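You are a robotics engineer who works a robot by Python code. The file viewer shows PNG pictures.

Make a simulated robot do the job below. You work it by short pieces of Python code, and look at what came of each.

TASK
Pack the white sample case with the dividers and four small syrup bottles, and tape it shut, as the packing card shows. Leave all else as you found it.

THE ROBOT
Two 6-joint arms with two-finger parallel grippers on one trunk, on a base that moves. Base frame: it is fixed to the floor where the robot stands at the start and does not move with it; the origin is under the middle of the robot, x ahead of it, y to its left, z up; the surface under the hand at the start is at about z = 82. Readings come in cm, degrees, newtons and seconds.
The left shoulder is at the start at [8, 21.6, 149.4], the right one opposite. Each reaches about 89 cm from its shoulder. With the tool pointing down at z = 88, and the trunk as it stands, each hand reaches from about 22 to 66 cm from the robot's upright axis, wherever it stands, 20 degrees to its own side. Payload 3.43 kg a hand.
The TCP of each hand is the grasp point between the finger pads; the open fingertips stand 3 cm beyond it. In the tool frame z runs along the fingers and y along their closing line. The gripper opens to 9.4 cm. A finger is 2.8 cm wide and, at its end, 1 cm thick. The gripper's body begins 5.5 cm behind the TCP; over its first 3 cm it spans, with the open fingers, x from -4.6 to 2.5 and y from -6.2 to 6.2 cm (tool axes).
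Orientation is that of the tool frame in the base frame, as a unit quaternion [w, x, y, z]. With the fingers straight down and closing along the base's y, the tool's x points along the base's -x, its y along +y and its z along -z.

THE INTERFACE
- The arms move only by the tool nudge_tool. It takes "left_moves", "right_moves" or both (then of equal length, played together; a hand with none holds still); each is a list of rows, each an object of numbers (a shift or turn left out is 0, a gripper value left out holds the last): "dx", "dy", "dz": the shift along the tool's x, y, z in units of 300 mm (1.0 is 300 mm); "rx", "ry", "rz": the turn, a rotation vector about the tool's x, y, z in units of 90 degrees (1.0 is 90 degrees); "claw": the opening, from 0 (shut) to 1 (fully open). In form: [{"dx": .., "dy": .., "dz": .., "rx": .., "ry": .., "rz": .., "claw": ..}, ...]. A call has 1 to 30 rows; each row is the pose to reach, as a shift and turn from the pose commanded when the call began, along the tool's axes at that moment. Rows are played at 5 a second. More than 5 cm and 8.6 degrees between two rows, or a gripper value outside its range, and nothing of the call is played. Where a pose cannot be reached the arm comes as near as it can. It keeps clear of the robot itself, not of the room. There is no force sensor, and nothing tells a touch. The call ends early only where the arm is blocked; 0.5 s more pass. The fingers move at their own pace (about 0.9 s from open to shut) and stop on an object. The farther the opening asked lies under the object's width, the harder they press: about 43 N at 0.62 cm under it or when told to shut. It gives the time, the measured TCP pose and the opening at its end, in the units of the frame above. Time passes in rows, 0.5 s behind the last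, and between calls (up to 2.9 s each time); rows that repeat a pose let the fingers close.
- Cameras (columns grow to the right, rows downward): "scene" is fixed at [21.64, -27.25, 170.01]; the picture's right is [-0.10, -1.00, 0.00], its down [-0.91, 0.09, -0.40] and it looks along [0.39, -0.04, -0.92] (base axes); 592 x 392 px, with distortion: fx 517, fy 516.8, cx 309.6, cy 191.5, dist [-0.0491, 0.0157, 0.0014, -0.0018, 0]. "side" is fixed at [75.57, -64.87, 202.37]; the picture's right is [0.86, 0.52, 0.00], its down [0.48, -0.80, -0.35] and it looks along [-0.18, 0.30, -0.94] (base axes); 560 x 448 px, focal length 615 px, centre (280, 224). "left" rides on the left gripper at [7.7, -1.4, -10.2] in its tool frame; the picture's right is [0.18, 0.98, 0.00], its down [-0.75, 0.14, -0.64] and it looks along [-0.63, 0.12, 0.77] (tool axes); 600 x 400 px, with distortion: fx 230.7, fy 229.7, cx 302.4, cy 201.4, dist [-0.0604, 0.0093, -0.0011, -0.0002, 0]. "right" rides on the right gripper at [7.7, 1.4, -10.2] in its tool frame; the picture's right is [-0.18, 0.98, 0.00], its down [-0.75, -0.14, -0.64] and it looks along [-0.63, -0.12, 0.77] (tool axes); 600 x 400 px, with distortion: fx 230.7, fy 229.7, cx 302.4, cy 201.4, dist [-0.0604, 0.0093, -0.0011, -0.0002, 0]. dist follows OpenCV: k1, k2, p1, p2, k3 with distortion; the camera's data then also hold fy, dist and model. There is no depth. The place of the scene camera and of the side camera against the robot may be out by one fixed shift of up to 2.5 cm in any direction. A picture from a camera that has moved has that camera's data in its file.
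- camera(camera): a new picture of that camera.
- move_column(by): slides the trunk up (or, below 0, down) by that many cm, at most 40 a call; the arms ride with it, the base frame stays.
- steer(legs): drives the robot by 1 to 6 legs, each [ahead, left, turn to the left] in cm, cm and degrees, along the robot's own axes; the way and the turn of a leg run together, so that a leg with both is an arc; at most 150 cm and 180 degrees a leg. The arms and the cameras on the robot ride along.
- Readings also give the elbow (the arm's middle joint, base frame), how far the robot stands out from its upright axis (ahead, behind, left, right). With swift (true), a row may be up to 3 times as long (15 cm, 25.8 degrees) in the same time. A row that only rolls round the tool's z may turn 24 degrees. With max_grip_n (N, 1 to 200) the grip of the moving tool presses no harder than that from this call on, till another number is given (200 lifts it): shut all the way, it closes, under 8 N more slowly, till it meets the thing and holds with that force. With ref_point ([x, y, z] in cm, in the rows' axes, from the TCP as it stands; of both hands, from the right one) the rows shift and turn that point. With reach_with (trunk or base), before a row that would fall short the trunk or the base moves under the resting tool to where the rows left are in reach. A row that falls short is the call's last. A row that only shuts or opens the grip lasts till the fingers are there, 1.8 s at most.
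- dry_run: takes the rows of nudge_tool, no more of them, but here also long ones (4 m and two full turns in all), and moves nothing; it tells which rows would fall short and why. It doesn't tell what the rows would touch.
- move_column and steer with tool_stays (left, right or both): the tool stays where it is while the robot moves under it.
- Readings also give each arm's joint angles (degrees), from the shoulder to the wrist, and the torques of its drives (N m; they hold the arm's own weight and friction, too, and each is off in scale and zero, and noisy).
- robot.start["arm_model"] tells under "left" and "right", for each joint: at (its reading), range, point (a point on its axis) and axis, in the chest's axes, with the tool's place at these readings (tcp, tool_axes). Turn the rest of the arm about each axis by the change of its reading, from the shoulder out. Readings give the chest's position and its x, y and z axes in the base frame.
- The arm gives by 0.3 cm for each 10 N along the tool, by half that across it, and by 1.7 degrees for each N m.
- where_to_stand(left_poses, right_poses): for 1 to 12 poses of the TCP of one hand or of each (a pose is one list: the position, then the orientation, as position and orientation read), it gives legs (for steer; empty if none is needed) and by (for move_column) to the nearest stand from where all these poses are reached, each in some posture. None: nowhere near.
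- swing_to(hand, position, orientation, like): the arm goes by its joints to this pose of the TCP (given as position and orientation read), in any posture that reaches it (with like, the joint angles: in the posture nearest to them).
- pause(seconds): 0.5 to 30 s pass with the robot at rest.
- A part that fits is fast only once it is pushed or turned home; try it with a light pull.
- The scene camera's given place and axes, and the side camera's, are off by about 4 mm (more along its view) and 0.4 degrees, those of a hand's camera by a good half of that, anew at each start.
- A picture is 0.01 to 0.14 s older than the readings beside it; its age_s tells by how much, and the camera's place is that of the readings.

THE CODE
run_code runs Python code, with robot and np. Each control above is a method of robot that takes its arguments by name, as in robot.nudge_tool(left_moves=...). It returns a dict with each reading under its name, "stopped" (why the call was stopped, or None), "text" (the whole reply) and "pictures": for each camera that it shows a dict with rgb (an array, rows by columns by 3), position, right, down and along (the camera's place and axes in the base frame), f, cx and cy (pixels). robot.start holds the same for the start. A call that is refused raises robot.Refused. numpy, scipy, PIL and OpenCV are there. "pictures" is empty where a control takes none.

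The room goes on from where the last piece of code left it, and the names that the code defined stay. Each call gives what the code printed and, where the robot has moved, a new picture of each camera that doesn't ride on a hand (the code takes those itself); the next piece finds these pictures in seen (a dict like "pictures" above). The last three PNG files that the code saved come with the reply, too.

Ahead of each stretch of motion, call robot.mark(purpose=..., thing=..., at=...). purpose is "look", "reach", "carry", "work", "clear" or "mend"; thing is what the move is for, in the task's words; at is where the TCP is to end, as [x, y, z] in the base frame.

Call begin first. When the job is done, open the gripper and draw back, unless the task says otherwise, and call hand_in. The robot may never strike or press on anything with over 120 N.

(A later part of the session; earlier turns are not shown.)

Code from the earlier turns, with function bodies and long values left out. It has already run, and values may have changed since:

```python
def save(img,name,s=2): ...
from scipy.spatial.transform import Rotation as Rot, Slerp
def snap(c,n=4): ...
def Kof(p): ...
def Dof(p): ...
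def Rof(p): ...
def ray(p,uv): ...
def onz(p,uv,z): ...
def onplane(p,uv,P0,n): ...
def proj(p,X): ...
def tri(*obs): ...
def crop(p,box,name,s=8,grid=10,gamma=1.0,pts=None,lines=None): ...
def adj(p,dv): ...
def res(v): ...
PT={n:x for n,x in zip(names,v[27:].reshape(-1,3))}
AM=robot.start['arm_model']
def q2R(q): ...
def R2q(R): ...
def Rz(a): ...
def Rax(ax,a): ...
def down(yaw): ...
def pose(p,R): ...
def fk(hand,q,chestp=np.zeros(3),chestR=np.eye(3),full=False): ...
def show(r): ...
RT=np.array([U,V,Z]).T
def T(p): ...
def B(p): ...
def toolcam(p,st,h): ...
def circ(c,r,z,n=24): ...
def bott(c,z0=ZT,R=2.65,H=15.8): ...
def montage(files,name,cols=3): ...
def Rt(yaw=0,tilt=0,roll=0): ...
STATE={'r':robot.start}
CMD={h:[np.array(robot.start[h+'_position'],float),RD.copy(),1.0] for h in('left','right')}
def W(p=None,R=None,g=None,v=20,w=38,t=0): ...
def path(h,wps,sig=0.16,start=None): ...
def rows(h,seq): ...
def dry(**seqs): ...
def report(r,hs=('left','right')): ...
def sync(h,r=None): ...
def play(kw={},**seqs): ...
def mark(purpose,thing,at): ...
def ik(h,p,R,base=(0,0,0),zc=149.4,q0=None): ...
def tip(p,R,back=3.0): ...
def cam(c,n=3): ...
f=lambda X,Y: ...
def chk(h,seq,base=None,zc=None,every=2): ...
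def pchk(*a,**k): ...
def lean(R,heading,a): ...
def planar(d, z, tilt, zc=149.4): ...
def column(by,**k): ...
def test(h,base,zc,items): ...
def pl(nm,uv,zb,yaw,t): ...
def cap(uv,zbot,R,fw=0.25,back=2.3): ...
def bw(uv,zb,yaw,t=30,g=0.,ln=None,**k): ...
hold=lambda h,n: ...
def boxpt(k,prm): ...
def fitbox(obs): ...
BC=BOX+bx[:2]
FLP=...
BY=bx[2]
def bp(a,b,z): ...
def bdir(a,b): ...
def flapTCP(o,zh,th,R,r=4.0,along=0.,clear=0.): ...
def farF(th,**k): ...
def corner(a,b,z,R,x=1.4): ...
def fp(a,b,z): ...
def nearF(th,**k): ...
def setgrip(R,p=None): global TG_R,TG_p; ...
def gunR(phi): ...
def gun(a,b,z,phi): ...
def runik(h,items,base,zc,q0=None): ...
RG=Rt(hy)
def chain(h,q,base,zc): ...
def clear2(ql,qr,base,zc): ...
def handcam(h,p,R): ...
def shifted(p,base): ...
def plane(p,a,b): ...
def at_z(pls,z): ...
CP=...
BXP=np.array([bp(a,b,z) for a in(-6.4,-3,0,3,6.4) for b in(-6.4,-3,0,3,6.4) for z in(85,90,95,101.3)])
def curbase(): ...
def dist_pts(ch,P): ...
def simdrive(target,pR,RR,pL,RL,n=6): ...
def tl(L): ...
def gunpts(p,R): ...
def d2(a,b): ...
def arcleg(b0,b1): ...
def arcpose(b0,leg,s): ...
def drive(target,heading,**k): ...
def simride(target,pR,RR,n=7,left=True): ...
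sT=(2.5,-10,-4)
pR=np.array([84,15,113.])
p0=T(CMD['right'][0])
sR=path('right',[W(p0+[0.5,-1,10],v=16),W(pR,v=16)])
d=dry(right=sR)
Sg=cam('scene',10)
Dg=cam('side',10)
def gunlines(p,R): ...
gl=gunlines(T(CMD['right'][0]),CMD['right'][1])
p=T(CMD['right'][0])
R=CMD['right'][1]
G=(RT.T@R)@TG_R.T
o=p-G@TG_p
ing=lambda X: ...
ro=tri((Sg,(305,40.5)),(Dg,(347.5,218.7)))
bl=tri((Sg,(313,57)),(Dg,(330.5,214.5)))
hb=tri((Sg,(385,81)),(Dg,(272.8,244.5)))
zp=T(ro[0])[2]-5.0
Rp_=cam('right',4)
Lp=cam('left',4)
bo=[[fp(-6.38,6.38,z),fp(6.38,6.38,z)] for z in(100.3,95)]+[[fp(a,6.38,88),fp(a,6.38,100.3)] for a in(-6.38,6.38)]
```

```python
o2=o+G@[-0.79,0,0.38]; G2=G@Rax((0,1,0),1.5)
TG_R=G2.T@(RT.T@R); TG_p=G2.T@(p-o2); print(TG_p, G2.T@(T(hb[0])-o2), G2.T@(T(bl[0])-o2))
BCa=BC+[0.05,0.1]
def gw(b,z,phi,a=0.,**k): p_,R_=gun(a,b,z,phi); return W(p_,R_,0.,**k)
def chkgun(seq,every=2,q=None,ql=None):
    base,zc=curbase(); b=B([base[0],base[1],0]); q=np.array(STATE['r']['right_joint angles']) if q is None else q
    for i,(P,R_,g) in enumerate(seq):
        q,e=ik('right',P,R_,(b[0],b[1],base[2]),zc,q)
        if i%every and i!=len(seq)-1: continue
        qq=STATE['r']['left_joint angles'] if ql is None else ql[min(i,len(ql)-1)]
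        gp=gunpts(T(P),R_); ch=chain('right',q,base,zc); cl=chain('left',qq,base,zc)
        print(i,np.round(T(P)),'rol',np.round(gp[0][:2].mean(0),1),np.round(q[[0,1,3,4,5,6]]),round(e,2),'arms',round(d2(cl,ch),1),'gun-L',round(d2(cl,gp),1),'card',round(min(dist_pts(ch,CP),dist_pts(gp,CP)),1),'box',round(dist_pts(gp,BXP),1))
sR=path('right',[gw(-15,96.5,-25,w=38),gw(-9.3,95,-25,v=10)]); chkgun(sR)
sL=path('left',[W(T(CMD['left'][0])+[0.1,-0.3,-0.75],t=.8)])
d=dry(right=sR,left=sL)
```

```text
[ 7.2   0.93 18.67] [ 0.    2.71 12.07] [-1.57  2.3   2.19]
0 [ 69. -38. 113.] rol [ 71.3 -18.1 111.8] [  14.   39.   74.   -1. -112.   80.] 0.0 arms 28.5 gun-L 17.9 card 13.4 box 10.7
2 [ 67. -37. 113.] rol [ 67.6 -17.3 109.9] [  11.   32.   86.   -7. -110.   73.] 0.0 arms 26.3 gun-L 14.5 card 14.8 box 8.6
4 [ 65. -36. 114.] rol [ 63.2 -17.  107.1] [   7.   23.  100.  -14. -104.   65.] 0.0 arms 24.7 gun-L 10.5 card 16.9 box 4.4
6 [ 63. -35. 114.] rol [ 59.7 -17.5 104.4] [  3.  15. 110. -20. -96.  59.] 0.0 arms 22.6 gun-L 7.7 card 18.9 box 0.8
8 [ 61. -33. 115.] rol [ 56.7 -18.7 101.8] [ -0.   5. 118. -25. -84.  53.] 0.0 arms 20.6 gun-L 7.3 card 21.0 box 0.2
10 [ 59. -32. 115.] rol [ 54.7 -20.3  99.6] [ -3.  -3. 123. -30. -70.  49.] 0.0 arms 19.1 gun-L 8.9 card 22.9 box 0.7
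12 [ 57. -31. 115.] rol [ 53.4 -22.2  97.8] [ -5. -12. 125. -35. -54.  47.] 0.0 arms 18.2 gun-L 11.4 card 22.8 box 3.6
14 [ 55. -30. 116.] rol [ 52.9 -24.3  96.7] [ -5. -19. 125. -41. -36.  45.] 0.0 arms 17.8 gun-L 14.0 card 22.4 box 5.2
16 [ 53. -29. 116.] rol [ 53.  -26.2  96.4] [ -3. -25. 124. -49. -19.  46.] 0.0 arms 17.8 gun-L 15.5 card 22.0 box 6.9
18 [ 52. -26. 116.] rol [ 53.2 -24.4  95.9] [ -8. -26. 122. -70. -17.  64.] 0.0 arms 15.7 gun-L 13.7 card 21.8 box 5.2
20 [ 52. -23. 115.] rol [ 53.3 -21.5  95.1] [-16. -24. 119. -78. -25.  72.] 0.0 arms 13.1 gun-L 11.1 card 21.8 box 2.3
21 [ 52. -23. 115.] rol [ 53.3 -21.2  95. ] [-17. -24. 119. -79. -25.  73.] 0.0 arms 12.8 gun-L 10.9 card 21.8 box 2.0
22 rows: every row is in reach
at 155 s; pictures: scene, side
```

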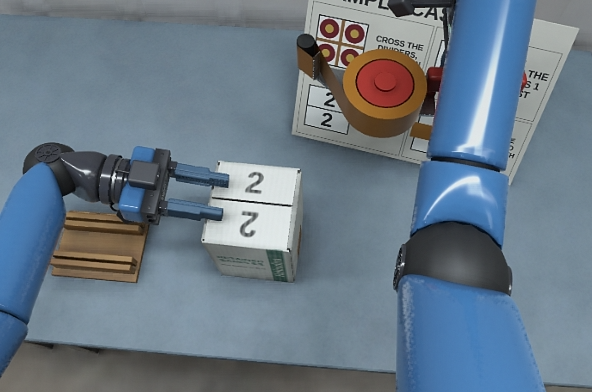

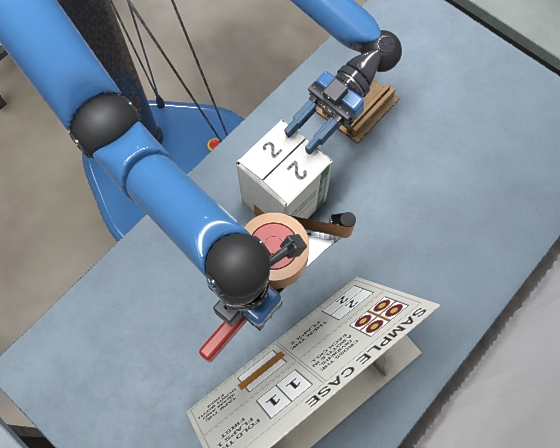

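```python
import inspect
ps=cam('scene',3); pd=cam('side',3); pl=cam('left',3)
save(ps['rgb'],'s.png',2); save(pd['rgb'],'d.png',2); save(pl['rgb'],'l.png',2)
print(STATE['r']['text'])
```

```text
time: 155.5
left_position: [51.79, -14.95, 103.08]
left_orientation: [0.407, 0.593, 0.484, -0.499]
left_finger_gap: 3.97
left_joint angles: [-3.6, 20.3, 0.0, 56.1, 79.6, -91.8, -104.1]
left_joint torques: [-0.51, 13.9, 0.05, 4.03, 0.3, -0.19, -0.08]
left_elbow: [26.22, 9.03, 117.51]
right_position: [61.43, -49.64, 112.86]
right_orientation: [-0.001, 0.758, 0.652, 0.001]
right_finger_gap: 2.64
right_joint angles: [14.2, 39.7, 0.0, 72.5, 0.2, -112.2, 80.7]
right_joint torques: [-0.64, 17.77, -0.06, 6.65, 0.18, -0.18, 0.08]
right_elbow: [31.99, -39.95, 124.87]
trunk travel left (down, up): [-83.5, 0.5]
robot x, y, heading: [0.97, -10.09, -3.8]
stands out: [68.1, 39.7, 37.7, 40.2]
chest position: [0.86, -9.93, 150.36]
chest axes: [[0.9977, -0.0674, -0.0003], [0.0674, 0.9977, 0.0001], [0.0003, -0.0001, 1.0]]
at 155 s; pictures: s.png, d.png, l.png
```

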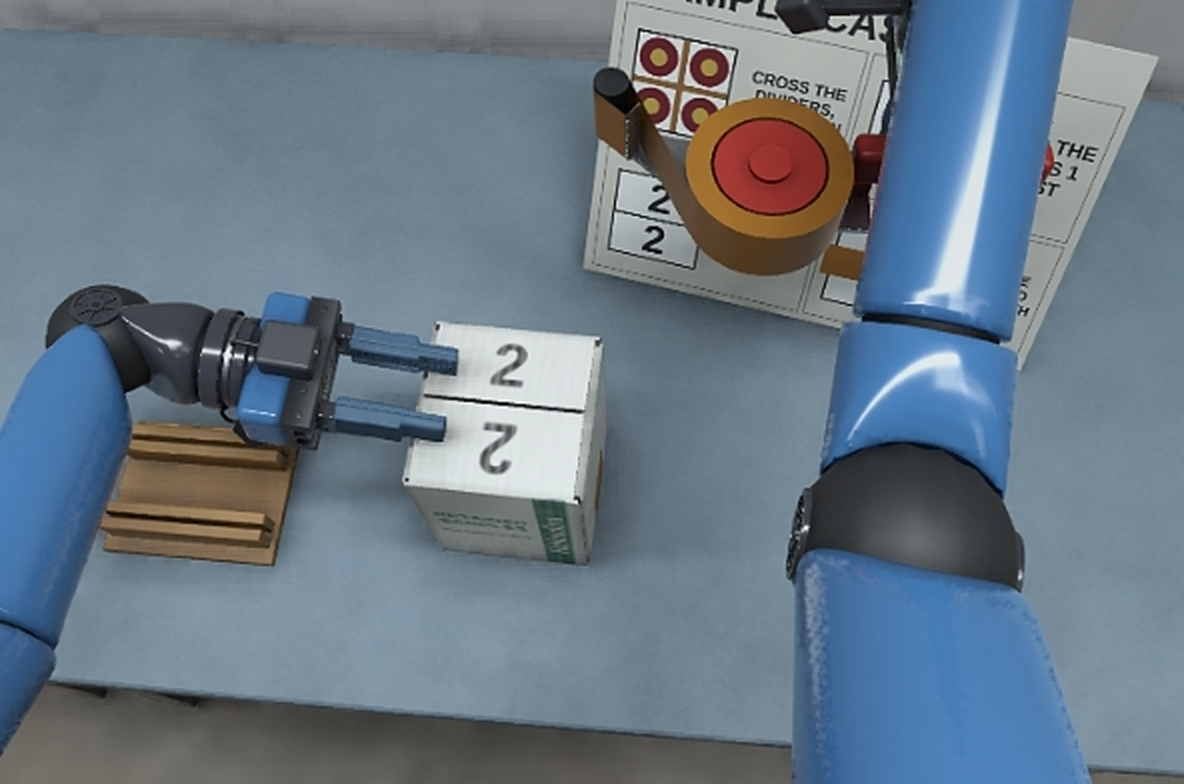

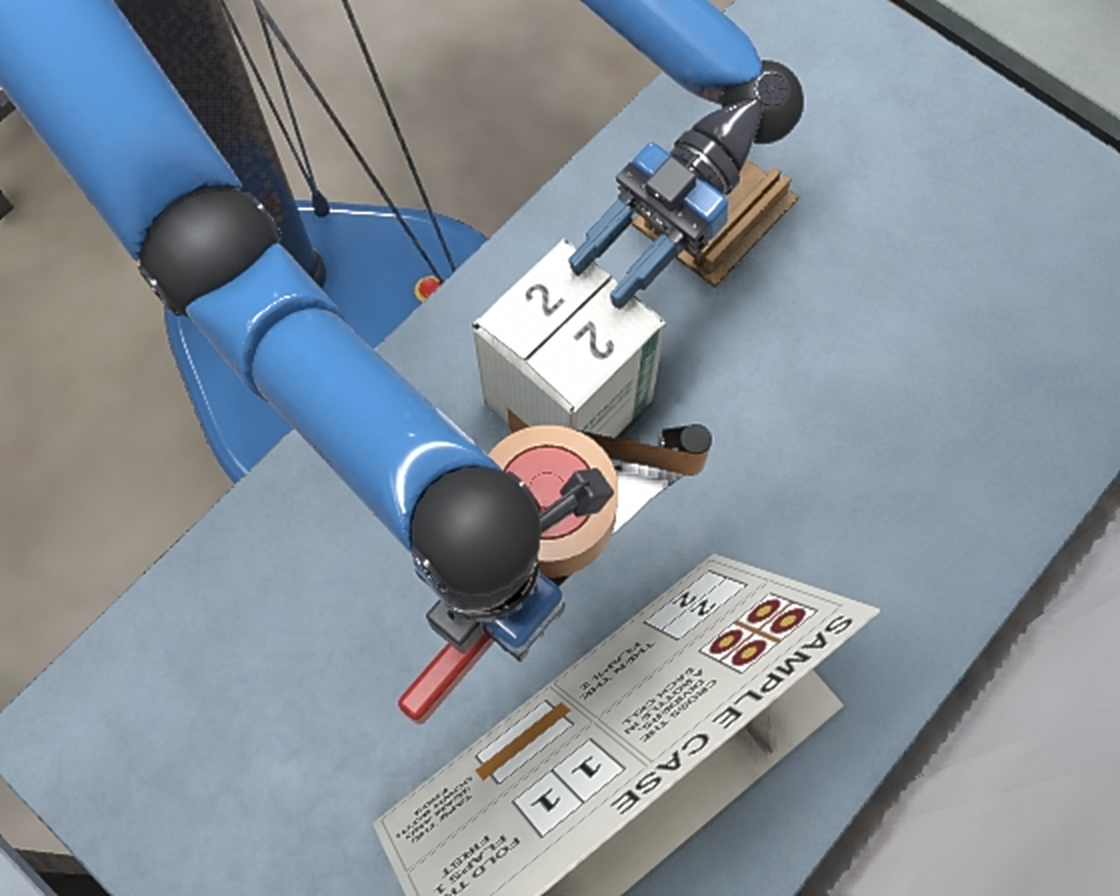

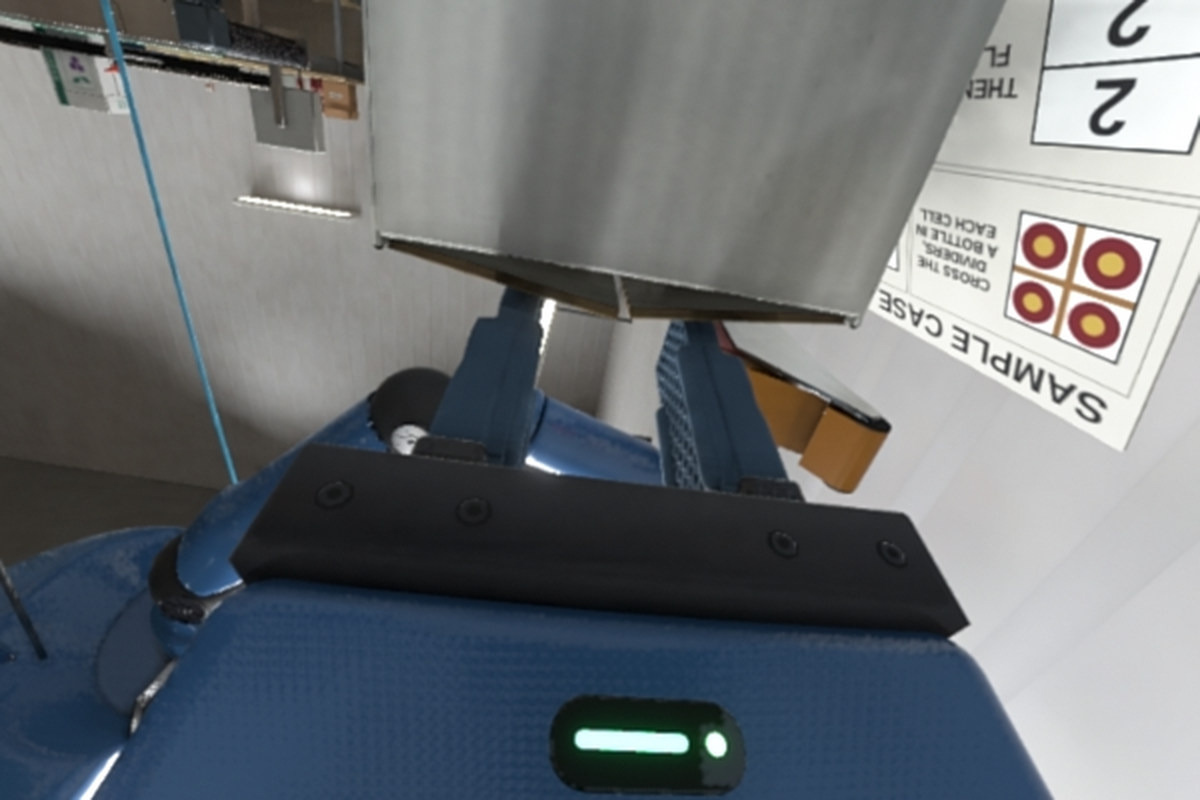

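```python
p0,R0=T(CMD['right'][0]),CMD['right'][1]
p1,R1=gun(0,-9.6,94.8,-25)
def rollerof(p,R):
    G=(RT.T@R)@TG_R.T; return np.array(p)-G@TG_p
def byroller(o,R):
    G=(RT.T@R)@TG_R.T; return np.array(o)+G@TG_p
def slerp(Ra,Rb,s): return Ra@Rot.from_rotvec(s*Rot.from_matrix(Ra.T@Rb).as_rotvec()).as_matrix()
print(p0,rollerof(p0,R0),p1,rollerof(p1,R1),np.degrees(np.linalg.norm(Rot.from_matrix(R0.T@R1).as_rotvec())))
Rm=slerp(R0,R1,.45); pm=byroller((62,-27.5,101),Rm); print(pm)
Rn=slerp(R0,R1,.9); pn=byroller((54.2,-26.5,95.5),Rn); print(pn)
sR=path('right',[W(pm,Rm,0.),W(pn,Rn,0.),W(p1,R1,0.,v=10)],sig=.25)
chkgun(sR,1)
dry(right=sR)
```

```text
[ 69.18 -38.1  112.86] [ 71.75 -18.25 111.99] [ 52.33 -22.85 114.76] [ 53.3  -21.51  94.8 ] 121.15694247736224
[ 66.27 -42.79 113.21]
[ 55.22 -30.37 115.13]
0 [ 69. -38. 113.] rol [ 71.5 -18.3 111.8] [  14.   39.   73.   -0. -112.   80.] 0.0 arms 28.7 gun-L 18.2 card 13.3 box 10.9
1 [ 69. -38. 113.] rol [ 70.9 -18.5 111.4] [  14.   38.   75.   -2. -111.   78.] 0.0 arms 28.4 gun-L 17.7 card 13.3 box 10.7
2 [ 69. -39. 113.] rol [ 69.7 -19.  110.4] [  14.   36.   79.   -4. -109.   74.] 0.0 arms 27.8 gun-L 17.0 card 13.3 box 10.5
3 [ 68. -39. 113.] rol [ 68.2 -19.7 109.1] [  13.   33.   84.   -7. -107.   70.] 0.0 arms 27.2 gun-L 16.3 card 13.3 box 9.1
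4 [ 68. -40. 113.] rol [ 66.7 -20.8 107.6] [  13.   29.   89.  -10. -103.   65.] 0.0 arms 26.7 gun-L 15.5 card 13.5 box 7.8
5 [ 68. -41. 113.] rol [ 65.3 -22.1 106. ] [ 12.  25.  94. -13. -98.  60.] 0.0 arms 26.4 gun-L 15.0 card 13.9 box 6.6
6 [ 67. -41. 113.] rol [ 64.1 -23.4 104.5] [ 13.  22.  98. -14. -94.  56.] 0.0 arms 26.4 gun-L 15.1 card 14.0 box 6.2
7 [ 67. -42. 113.] rol [ 63. -25. 103.] [ 13.  18. 102. -16. -87.  51.] 0.0 arms 26.6 gun-L 15.6 card 14.3 box 6.0
8 [ 66. -42. 113.] rol [ 62.  -26.2 101.6] [ 13.  14. 105. -17. -82.  47.] 0.0 arms 26.7 gun-L 16.2 card 14.7 box 6.4
9 [ 65. -41. 113.] rol [ 60.8 -26.9 100.3] [ 12.  10. 109. -18. -75.  44.] 0.0 arms 26.7 gun-L 16.4 card 15.7 box 6.8
10 [ 64. -40. 114.] rol [ 59.3 -27.   99.1] [ 10.   5. 113. -19. -68.  42.] 0.0 arms 25.5 gun-L 16.2 card 17.2 box 7.1
11 [ 62. -38. 114.] rol [ 58.1 -26.8  98.2] [  8.  -0. 116. -21. -62.  40.] 0.0 arms 23.8 gun-L 15.9 card 18.3 box 7.2
12 [ 61. -37. 114.] rol [ 56.9 -26.7  97.3] [  6.  -5. 119. -23. -54.  39.] 0.0 arms 22.2 gun-L 15.9 card 18.8 box 7.3
13 [ 59. -35. 114.] rol [ 55.9 -26.6  96.5] [  4. -10. 121. -26. -46.  38.] 0.0 arms 20.7 gun-L 16.0 card 19.4 box 7.2
14 [ 58. -33. 115.] rol [ 55.2 -26.6  96. ] [  2. -14. 122. -30. -39.  38.] 0.0 arms 19.6 gun-L 16.2 card 19.7 box 7.0
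15 [ 57. -32. 115.] rol [ 54.6 -26.4  95.7] [  0. -18. 122. -35. -31.  39.] 0.0 arms 18.5 gun-L 16.3 card 20.1 box 6.8
16 [ 55. -30. 115.] rol [ 54.2 -26.   95.4] [ -2. -20. 122. -41. -26.  43.] 0.0 arms 17.5 gun-L 15.8 card 20.4 box 6.4
17 [ 54. -28. 115.] rol [ 53.9 -25.1  95.2] [ -5. -22. 121. -51. -23.  50.] 0.0 arms 16.4 gun-L 14.8 card 20.7 box 5.6
18 [ 54. -27. 115.] rol [ 53.7 -24.   95.1] [ -9. -23. 121. -61. -23.  59.] 0.0 arms 15.2 gun-L 13.7 card 21.1 box 4.5
19 [ 53. -25. 115.] rol [ 53.5 -22.9  94.9] [-12. -24. 120. -69. -23.  66.] 0.0 arms 14.2 gun-L 12.6 card 21.3 box 3.6
20 [ 53. -24. 115.] rol [ 53.4 -22.1  94.8] [-15. -24. 119. -76. -24.  71.] 0.0 arms 13.4 gun-L 11.8 card 21.5 box 2.8
21 [ 52. -23. 115.] rol [ 53.3 -21.6  94.8] [-16. -24. 119. -78. -25.  73.] 0.0 arms 13.1 gun-L 11.3 card 21.6 box 2.4
22 [ 52. -23. 115.] rol [ 53.3 -21.5  94.8] [-16. -24. 119. -79. -25.  73.] 0.0 arms 12.9 gun-L 11.2 card 21.7 box 2.3
23 rows: every row is in reach
at 155 s; pictures: scene, side
```

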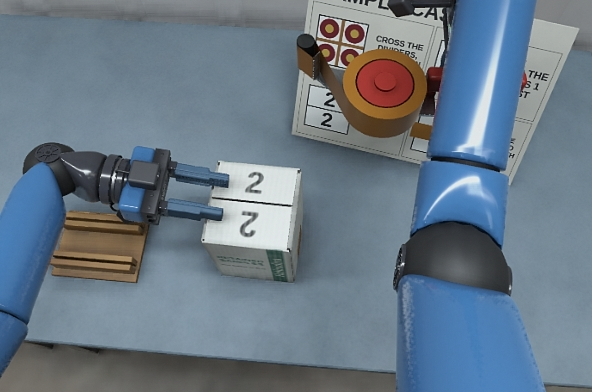

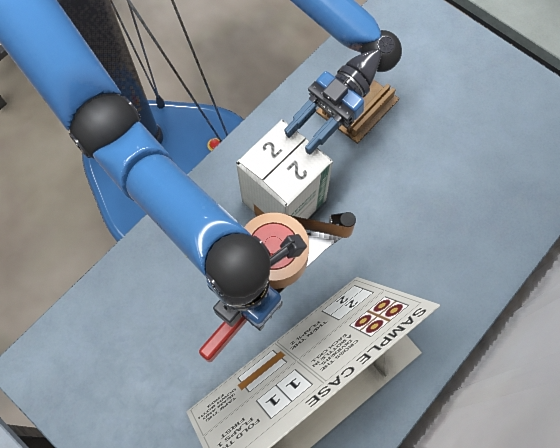

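```python
Rm=slerp(R0,R1,.45); pm=byroller((62,-26.3,101),Rm)
Rn=slerp(R0,R1,.9); pn=byroller((54.2,-25.5,95.5),Rn)
p1,R1=gun(0,-9.0,94.8,-25)
sR=path('right',[W(pm,Rm,0.),W(pn,Rn,0.),W(p1,R1,0.,v=10)],sig=.25)
sL=path('left',[W(T(CMD['left'][0])+[0.1,-0.3,-0.75],t=1.5)])
mark('carry','tape gun to the right end of the case',p1)
r=play(right=sR,left=sL)
ps=cam('scene',4); pd=cam('side',4); pr=cam('right',4); pl=cam('left',4)
GL=gunlines(T(r['right_position']),CMD['right'][1])
crop(ps,(170,100,400,300),'s.png',5,lines=GL,pts=FLP); crop(pd,(170,80,390,300),'d.png',5,lines=GL,pts=FLP); save(pr['rgb'],'r.png',2)
```

```text
right T [ 52.33 -22.29 114.76] err [-0.02 -0.04 -0.  ] rot [ 0.15 -0.    0.13] gap 2.64 q [-17.8, -23.7, 0.0, 118.7, -79.8, -25.9, 73.9] tq [-0.74, 2.8, -0.19, 8.62, -1.12, 0.21, -0.07]
left T [ 53.75  -5.79 102.51] err [0.04 0.14 0.18] rot [-0.34 -0.02 -0.12] gap 3.96 q [-3.9, 21.2, 0.0, 53.4, 79.9, -91.3, -105.8] tq [-0.41, 13.63, 0.0, 3.97, 0.08, -0.31, -0.05]
t 160.3 stopped None trunk [-83.5, 0.5] base [0.98, -10.09, -3.8]
at 160 s; pictures: scene, side, s.png, d.png, r.png
```

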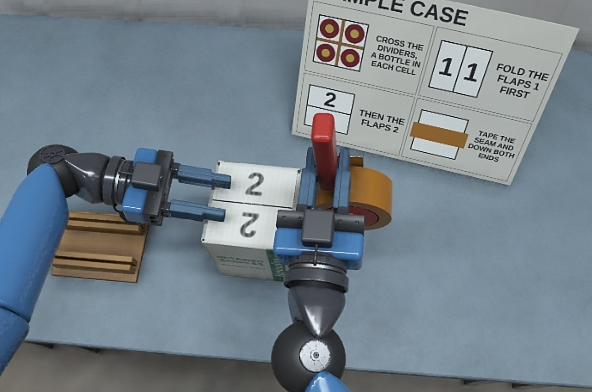

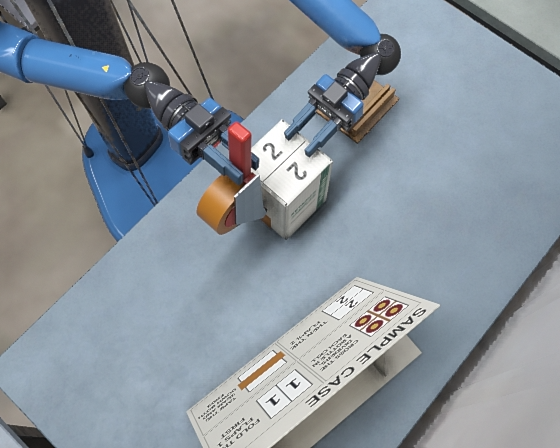

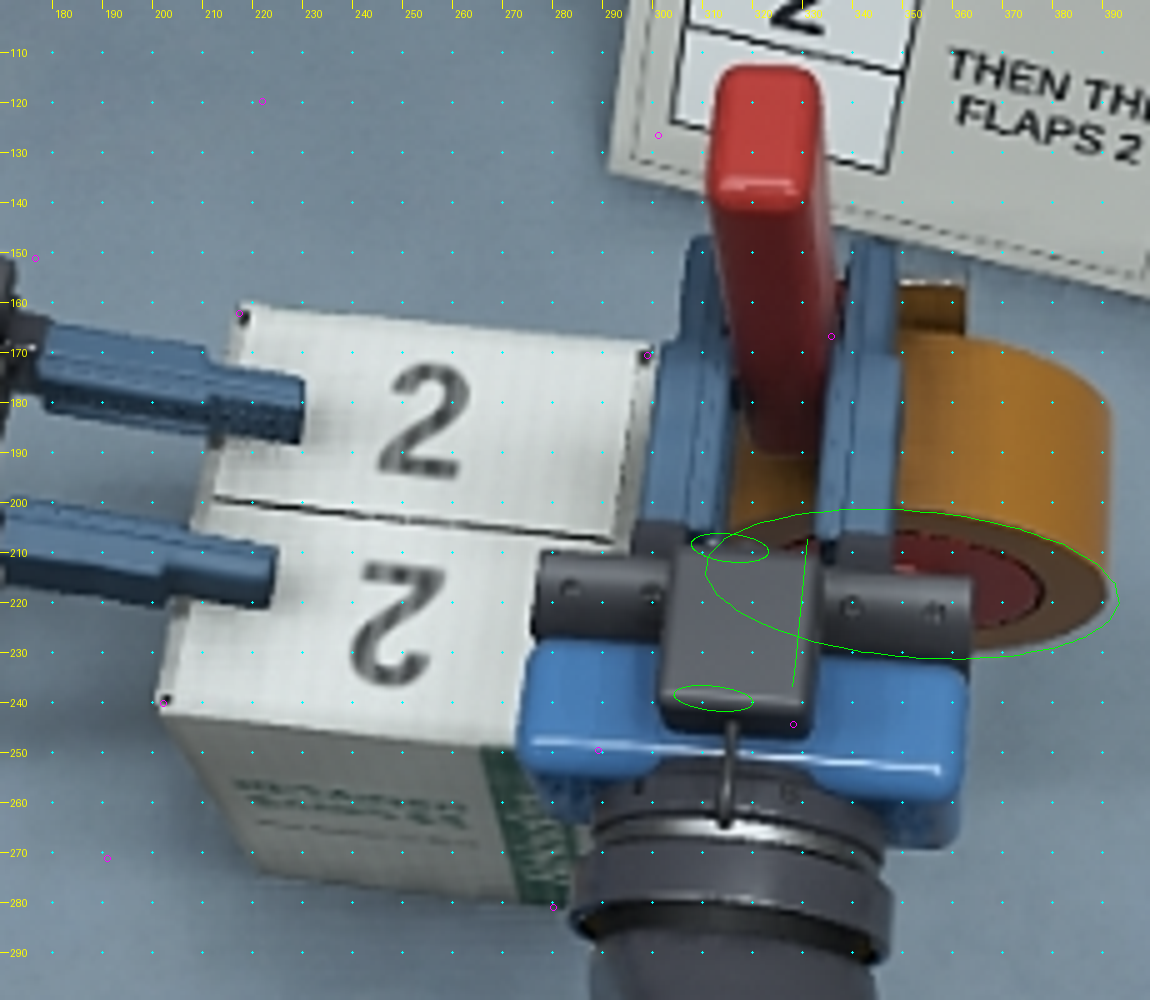

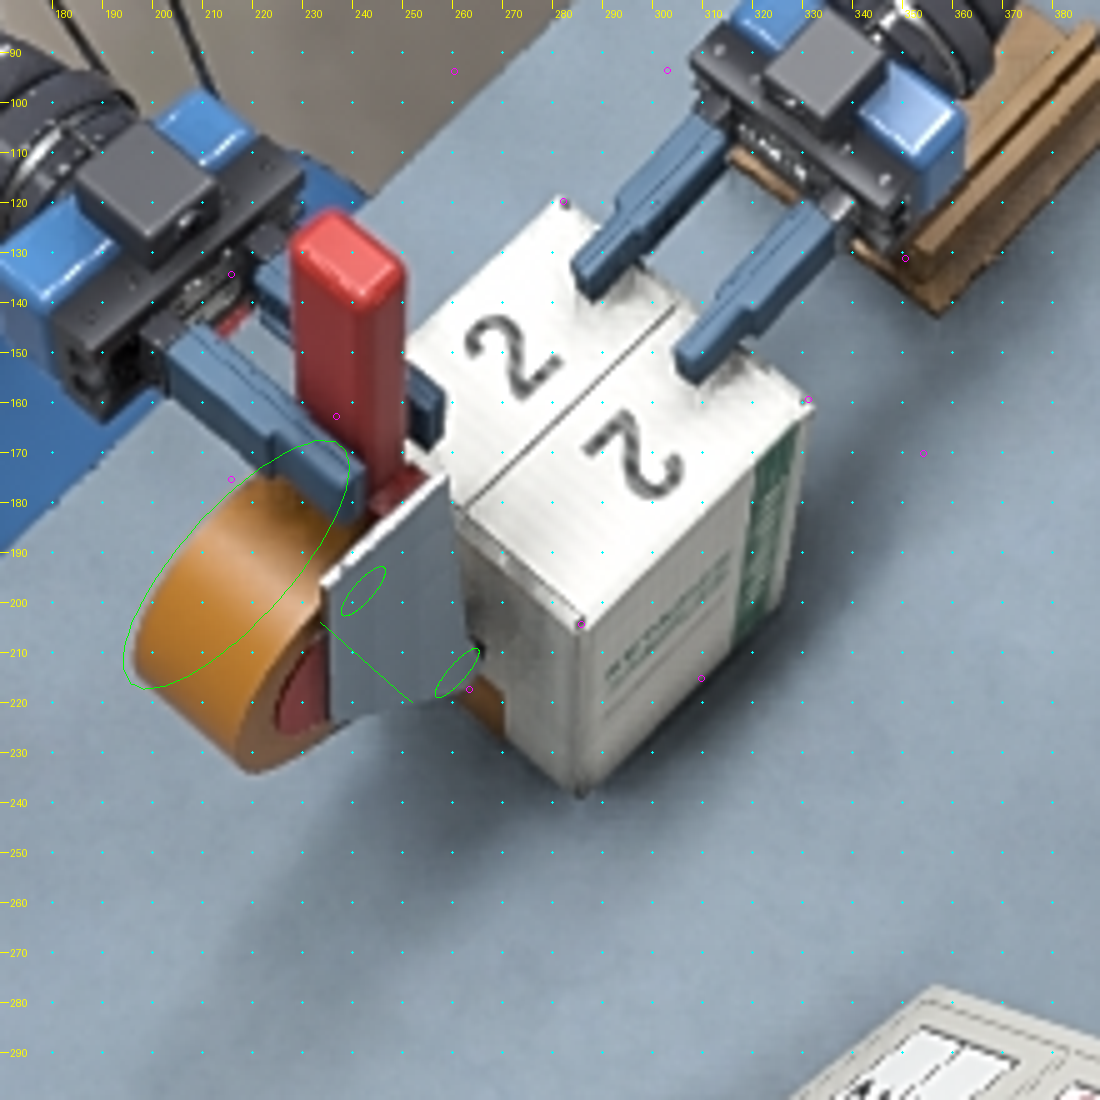

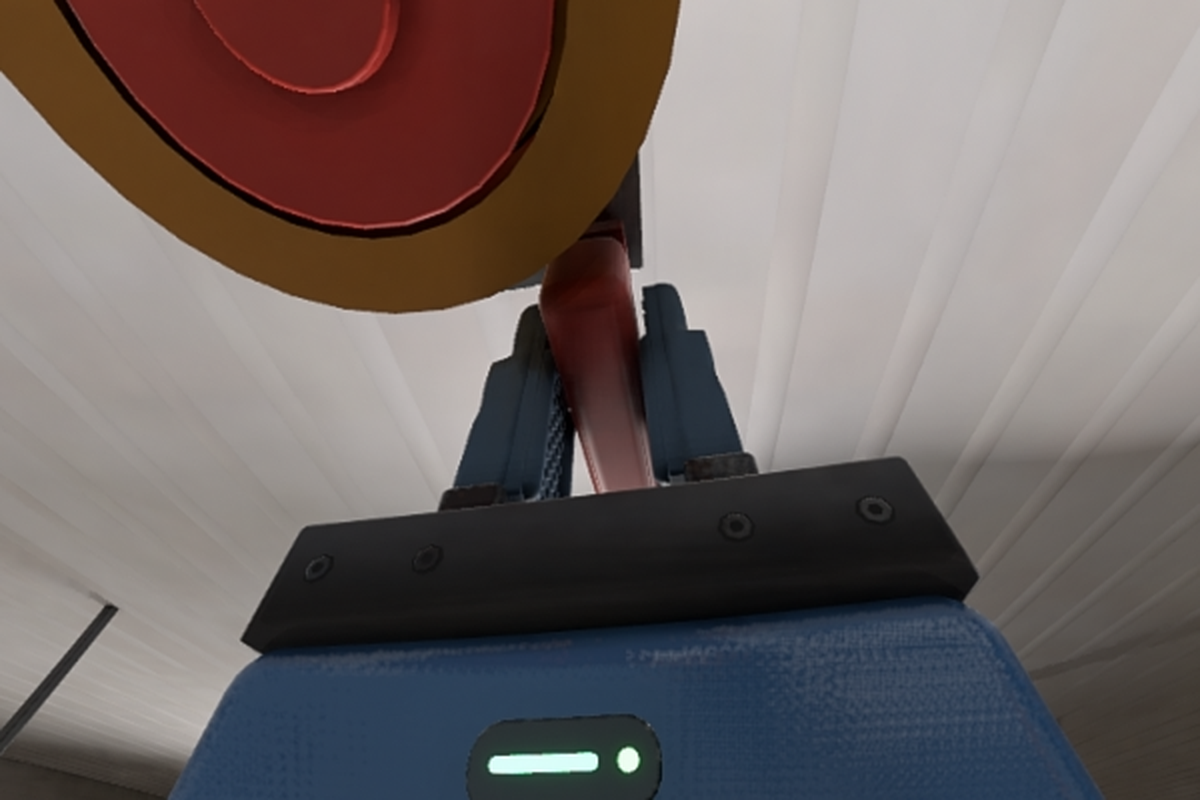

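```python
s1=path('right',[gw(-7.1,94.6,-25,v=4),W(t=.3),gw(-7.1,99.6,-25,v=4)],sig=.12)
mark('work','tape up the right end of the case',gun(0,-7.1,99.6,-25)[0])
r=play(right=s1)
def show(r=None,gam=1.0,ov=True):
    r=r or STATE['r']
    ps=cam('scene',4); pd=cam('side',4); pl=cam('left',4)
    Rm_=Rot.from_quat(np.roll(r['right_orientation'],-1)).as_matrix()
    GL=gunlines(T(r['right_position']),Rm_) if ov else None
    o=rollerof(T(r['right_position']),Rm_); d=o[:2]-np.array(BCa); c,s=np.cos(np.radians(BY)),np.sin(np.radians(BY))
    print('roller box coords',np.round([c*d[0]+s*d[1],-s*d[0]+c*d[1],o[2]],2))
    crop(ps,(150,100,380,300),'s.png',5,lines=GL,pts=FLP,gamma=gam); crop(pd,(190,70,400,280),'d.png',5,lines=GL,pts=FLP,gamma=gam); save(pl['rgb'],'l.png',2)
    return ps,pd,pl
ps,pd,pl=show(r)
```

```text
right T [ 52.38 -20.59 119.41] err [-0.02 -0.24 -0.15] rot [-1.33  0.12 -0.05] gap 2.64 q [-22.4, -21.8, 0.0, 126.0, -67.1, -33.3, 56.9] tq [-1.99, 4.43, 0.06, 8.89, -0.5, 1.48, 0.46]
t 163.0 stopped None trunk [-83.5, 0.5] base [0.98, -10.09, -3.8]
roller box coords [-0.04 -7.81 99.42]
at 163 s; pictures: scene, side, s.png, d.png, l.png
```

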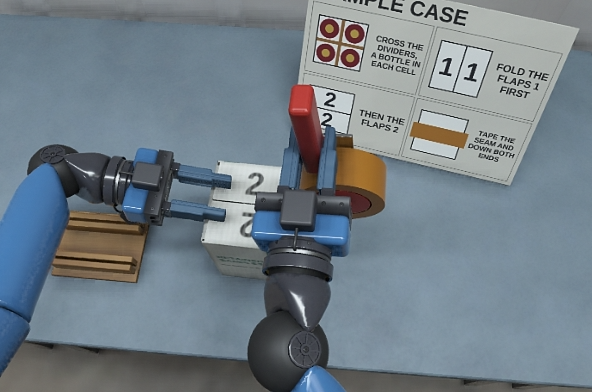

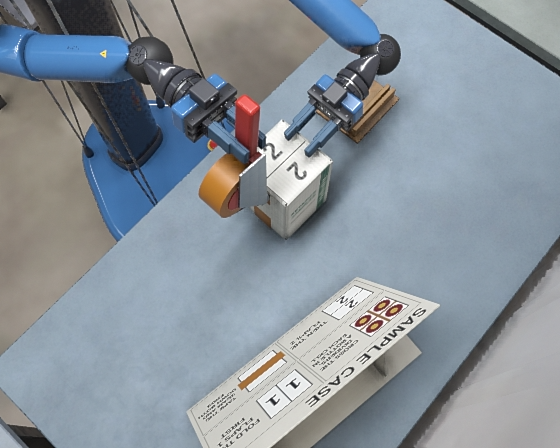

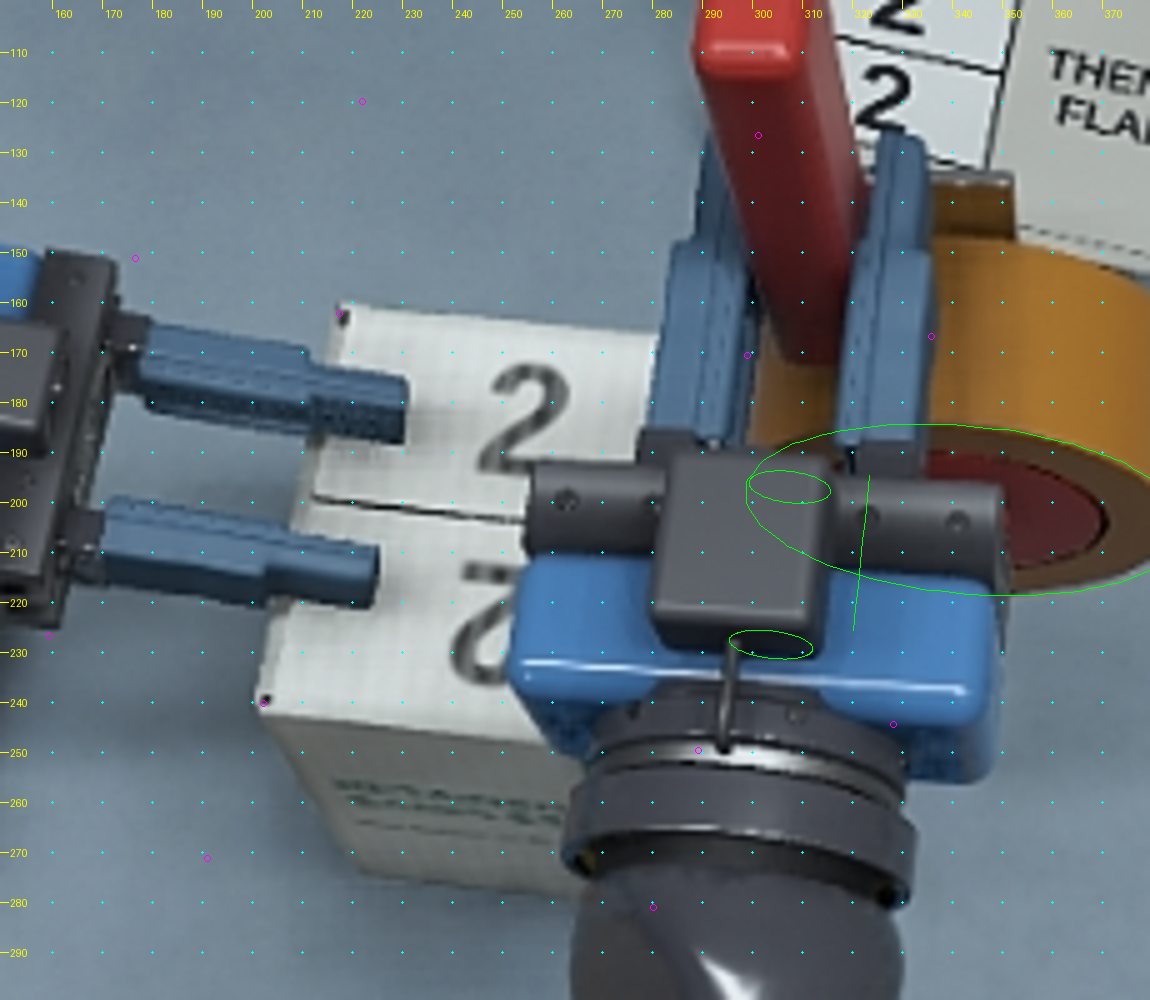

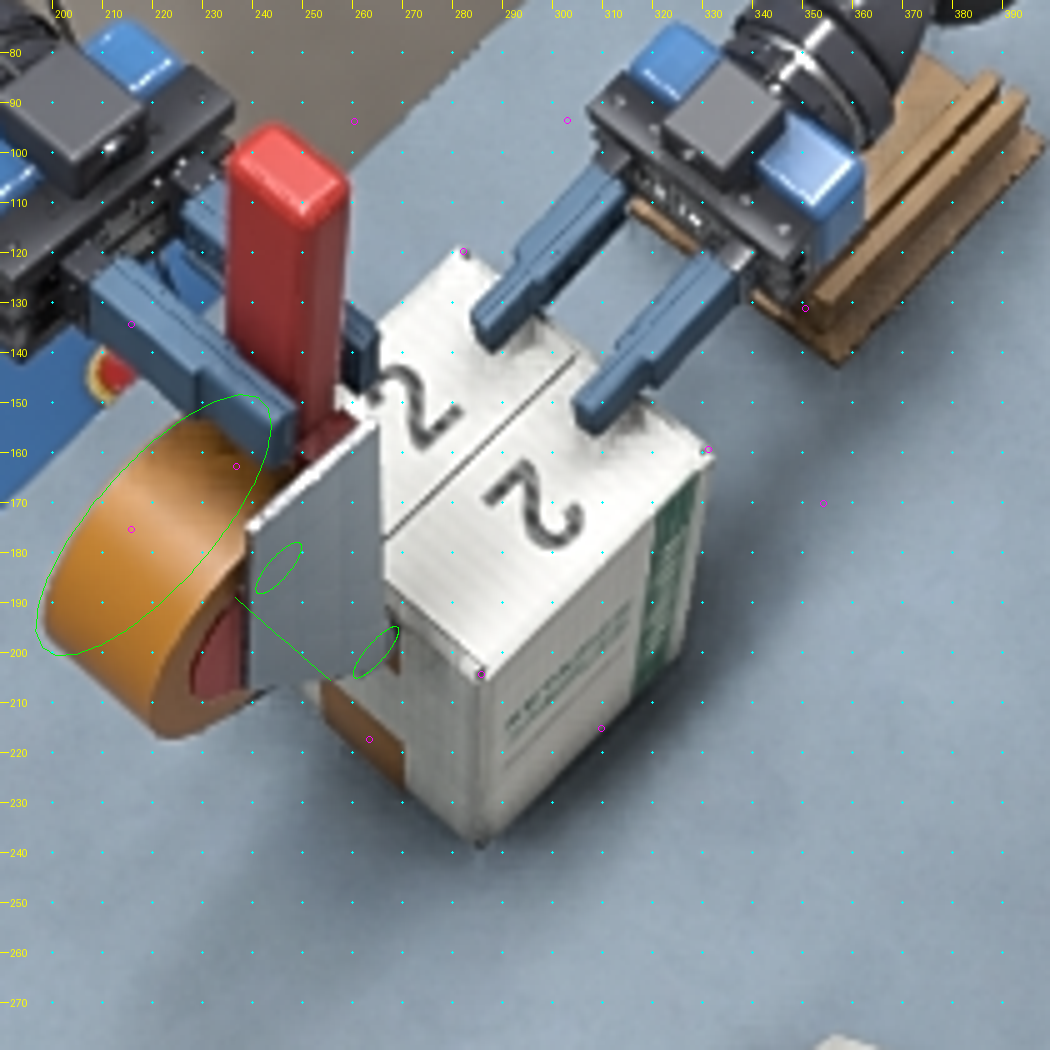

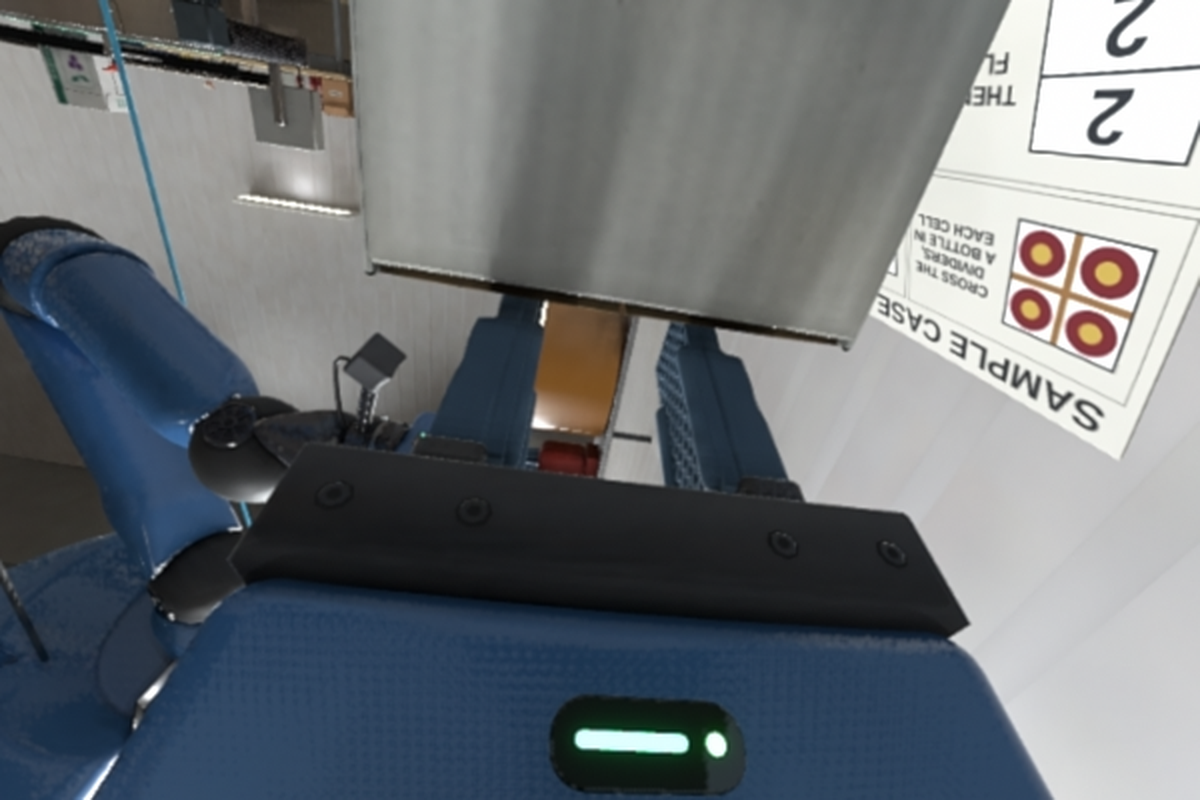

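```python
pd=cam('side',10)
crop(pd,(240,175,300,245),'d.png',14,gamma=.7,pts=np.array([fp(2.4,-6.38,z) for z in(82.3,88,94.6,100.3)]))
r=STATE['r']; print(r['text'])
```

```text
time: 163.0
left_position: [51.89, -15.18, 102.51]
left_orientation: [0.408, 0.592, 0.482, -0.501]
left_finger_gap: 3.96
left_joint angles: [-3.9, 21.2, 0.0, 53.4, 79.9, -91.3, -105.8]
left_joint torques: [-0.31, 13.66, 0.16, 4.05, 0.07, -0.31, -0.04]
left_elbow: [26.72, 8.88, 117.79]
right_position: [47.96, -29.46, 119.41]
right_orientation: [0.698, 0.034, 0.707, -0.111]
right_finger_gap: 2.64
right_joint angles: [-22.4, -21.8, 0.0, 126.0, -67.1, -33.3, 56.9]
right_joint torques: [-1.99, 4.43, 0.06, 8.89, -0.5, 1.48, 0.46]
right_elbow: [-2.13, -35.24, 115.44]
right joints allow a turn about the tool's z of: [110.0, -230.0]
trunk travel left (down, up): [-83.5, 0.5]
robot x, y, heading: [0.98, -10.09, -3.8]
stands out: [59.2, 39.7, 37.7, 37.7]
chest position: [0.9, -10.06, 150.44]
chest axes: [[0.9977, -0.0673, 0.0], [0.0673, 0.9977, 0.0007], [0.0, -0.0007, 1.0]]
at 163 s; pictures: d.png
```

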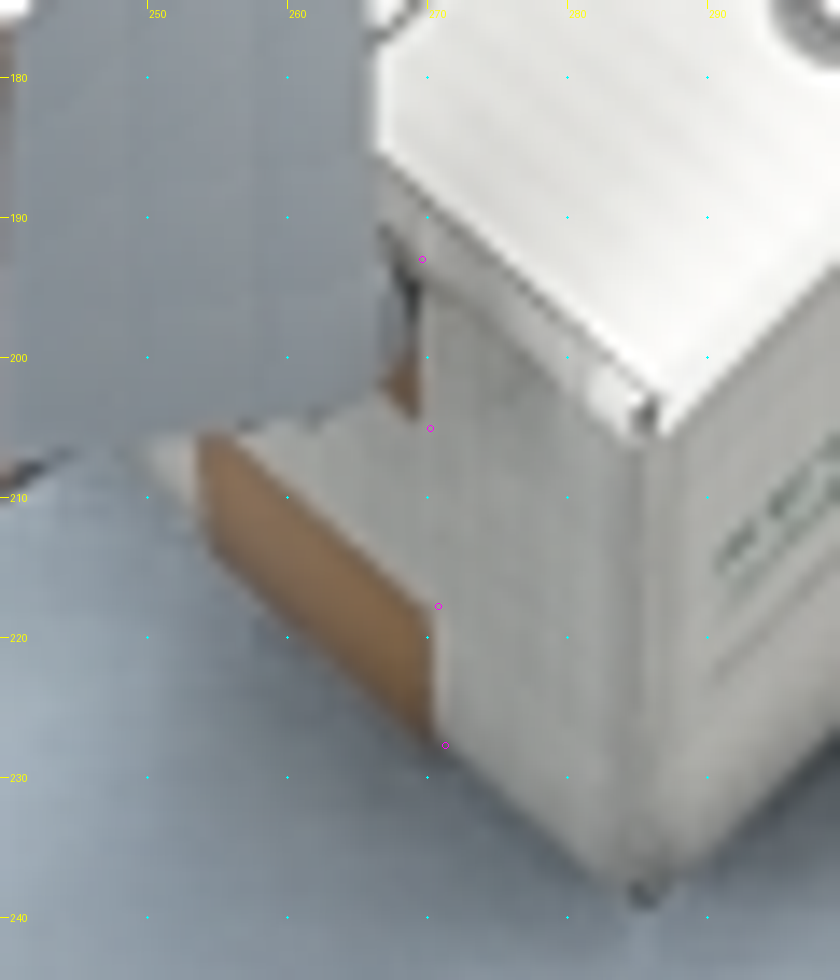

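```python
def axes(h,q):
    m=AM[h]; R=np.eye(3); t=np.zeros(3); out=[]
    base,zc=curbase(); b=B([base[0],base[1],0]); cp=np.array([b[0],b[1],zc]); cR=Rz(base[2])
    for i in range(7):
        a=np.array(m['axis'][i]); p=np.array(m['point'][i])
        out.append((T(cR@(R@p+t)+cp)/100,RT.T@(cR@R@a)))
        if np.linalg.norm(a)<.5: continue
        Ri=Rax(a,q[i]-m['at'][i]); t=R@(p-Ri@p)+t; R=R@Ri
    return out
qa=[-17.8, -23.7, 0.0, 118.7, -79.8, -25.9, 73.9]; ta=np.array([-0.74, 2.8, -0.19, 8.62, -1.12, 0.21, -0.07])
qb=[-22.4, -21.8, 0.0, 126.0, -67.1, -33.3, 56.9]; tb=np.array([-1.99, 4.43, 0.06, 8.89, -0.5, 1.48, 0.46])
Aa=axes('right',qa); Ab=axes('right',qb)
c=bp(0,-6.6,99.4)/100
for i in range(7):
    p,a=Ab[i]; pa,aa=Aa[i]
    com=np.array([.44,-.22,1.17]); coma=com+[0,-.017,-.047]
    print(i,np.round(a,2),'J',np.round(np.cross(a,c-p),3),'grav/N now',round(np.cross(a,com-p)[2],3),'before',round(np.cross(aa,coma-pa)[2],3),'tq',ta[i],tb[i])
```

```text
0 [ 0. -0. -1.] J [ 0.12 -0.41  0.  ] grav/N now 0.0 before 0.0 tq -0.74 -1.99
1 [ 0.48 -0.88  0.  ] J [0.45 0.24 0.41] grav/N now 0.313 before 0.311 tq 2.8 4.43
2 [0. 0. 0.] J [-0.  0.  0.] grav/N now 0.0 before 0.0 tq -0.19 0.06
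3 [ 0.48 -0.88  0.  ] J [0.14 0.08 0.51] grav/N now 0.413 before 0.423 tq 8.62 8.89
4 [0.85 0.46 0.25] J [-0.1   0.23 -0.09] grav/N now -0.074 before -0.066 tq -1.12 -0.5
5 [-0.01 -0.45  0.89] J [0.08 0.19 0.1 ] grav/N now 0.055 before 0.024 tq 0.21 1.48
6 [ 1.   -0.03 -0.  ] J [0.01 0.2  0.02] grav/N now -0.017 before -0.016 tq -0.07 0.46
at 163 s; pictures: none, as the robot has not moved
```

```python
s2=path('right',[gw(-7.1,100.3,-24,v=3),gw(-6.8,101.0,-22,t=.35),gw(-6.2,101.42,-19,t=.35),gw(-5.3,101.55,-14,t=.4),gw(-2.0,101.52,2,t=1.3)],sig=.1)
chkgun(s2,2)
mark('work','tape over the edge and along the seam',gun(0,-2.0,101.52,2)[0])
r=play(right=s2)
ps,pd,pl=show(r)
```

```text
0 [ 52. -20. 120.] rol [ 53.4 -19.   99.8] [-23. -22. 126. -67. -34.  58.] 0.0 arms 14.8 gun-L 7.4 card 24.5 box -0.1
2 [ 52. -20. 121.] rol [ 53.4 -18.9 100.6] [-25. -21. 127. -66. -36.  54.] 0.0 arms 15.1 gun-L 7.3 card 24.9 box 0.2
4 [ 52. -18. 121.] rol [ 53.4 -18.3 101.2] [-28. -19. 127. -67. -39.  51.] 0.0 arms 14.8 gun-L 6.7 card 25.3 box -0.0
6 [ 53. -16. 121.] rol [ 53.4 -17.5 101.5] [-32. -17. 125. -69. -44.  48.] 0.0 arms 14.0 gun-L 5.7 card 25.5 box 0.1
8 [ 53. -13. 121.] rol [ 53.4 -16.6 101.4] [-36. -14. 123. -72. -47.  45.] 0.0 arms 12.7 gun-L 4.6 card 25.6 box 0.6
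10 [ 53. -10. 121.] rol [ 53.5 -15.6 101.3] [-40. -11. 119. -74. -51.  42.] 0.0 arms 10.8 gun-L 3.4 card 25.7 box 0.2
12 [ 53.  -8. 120.] rol [ 53.5 -14.6 101.4] [-44.  -8. 116. -76. -54.  39.] 0.0 arms 9.1 gun-L 2.1 card 25.9 box -0.1
14 [ 53.  -6. 120.] rol [ 53.5 -13.9 101.5] [-46.  -6. 113. -78. -55.  37.] 0.0 arms 8.1 gun-L 1.4 card 26.0 box 0.2
right T [ 52.71  -5.87 120.12] err [-0.11  0.18  0.19] rot [-0.72 -0.33  0.17] gap 2.64 q [-45.9, -5.6, 0.0, 113.2, -77.9, -55.5, 36.1] tq [-0.63, 5.17, -0.13, 5.96, -0.16, 0.29, 0.32]
t 166.3 stopped None trunk [-83.5, 0.5] base [0.98, -10.09, -3.8]
roller box coords [  0.02  -2.05 101.81]
at 166 s; pictures: scene, side, s.png, d.png, l.png
```

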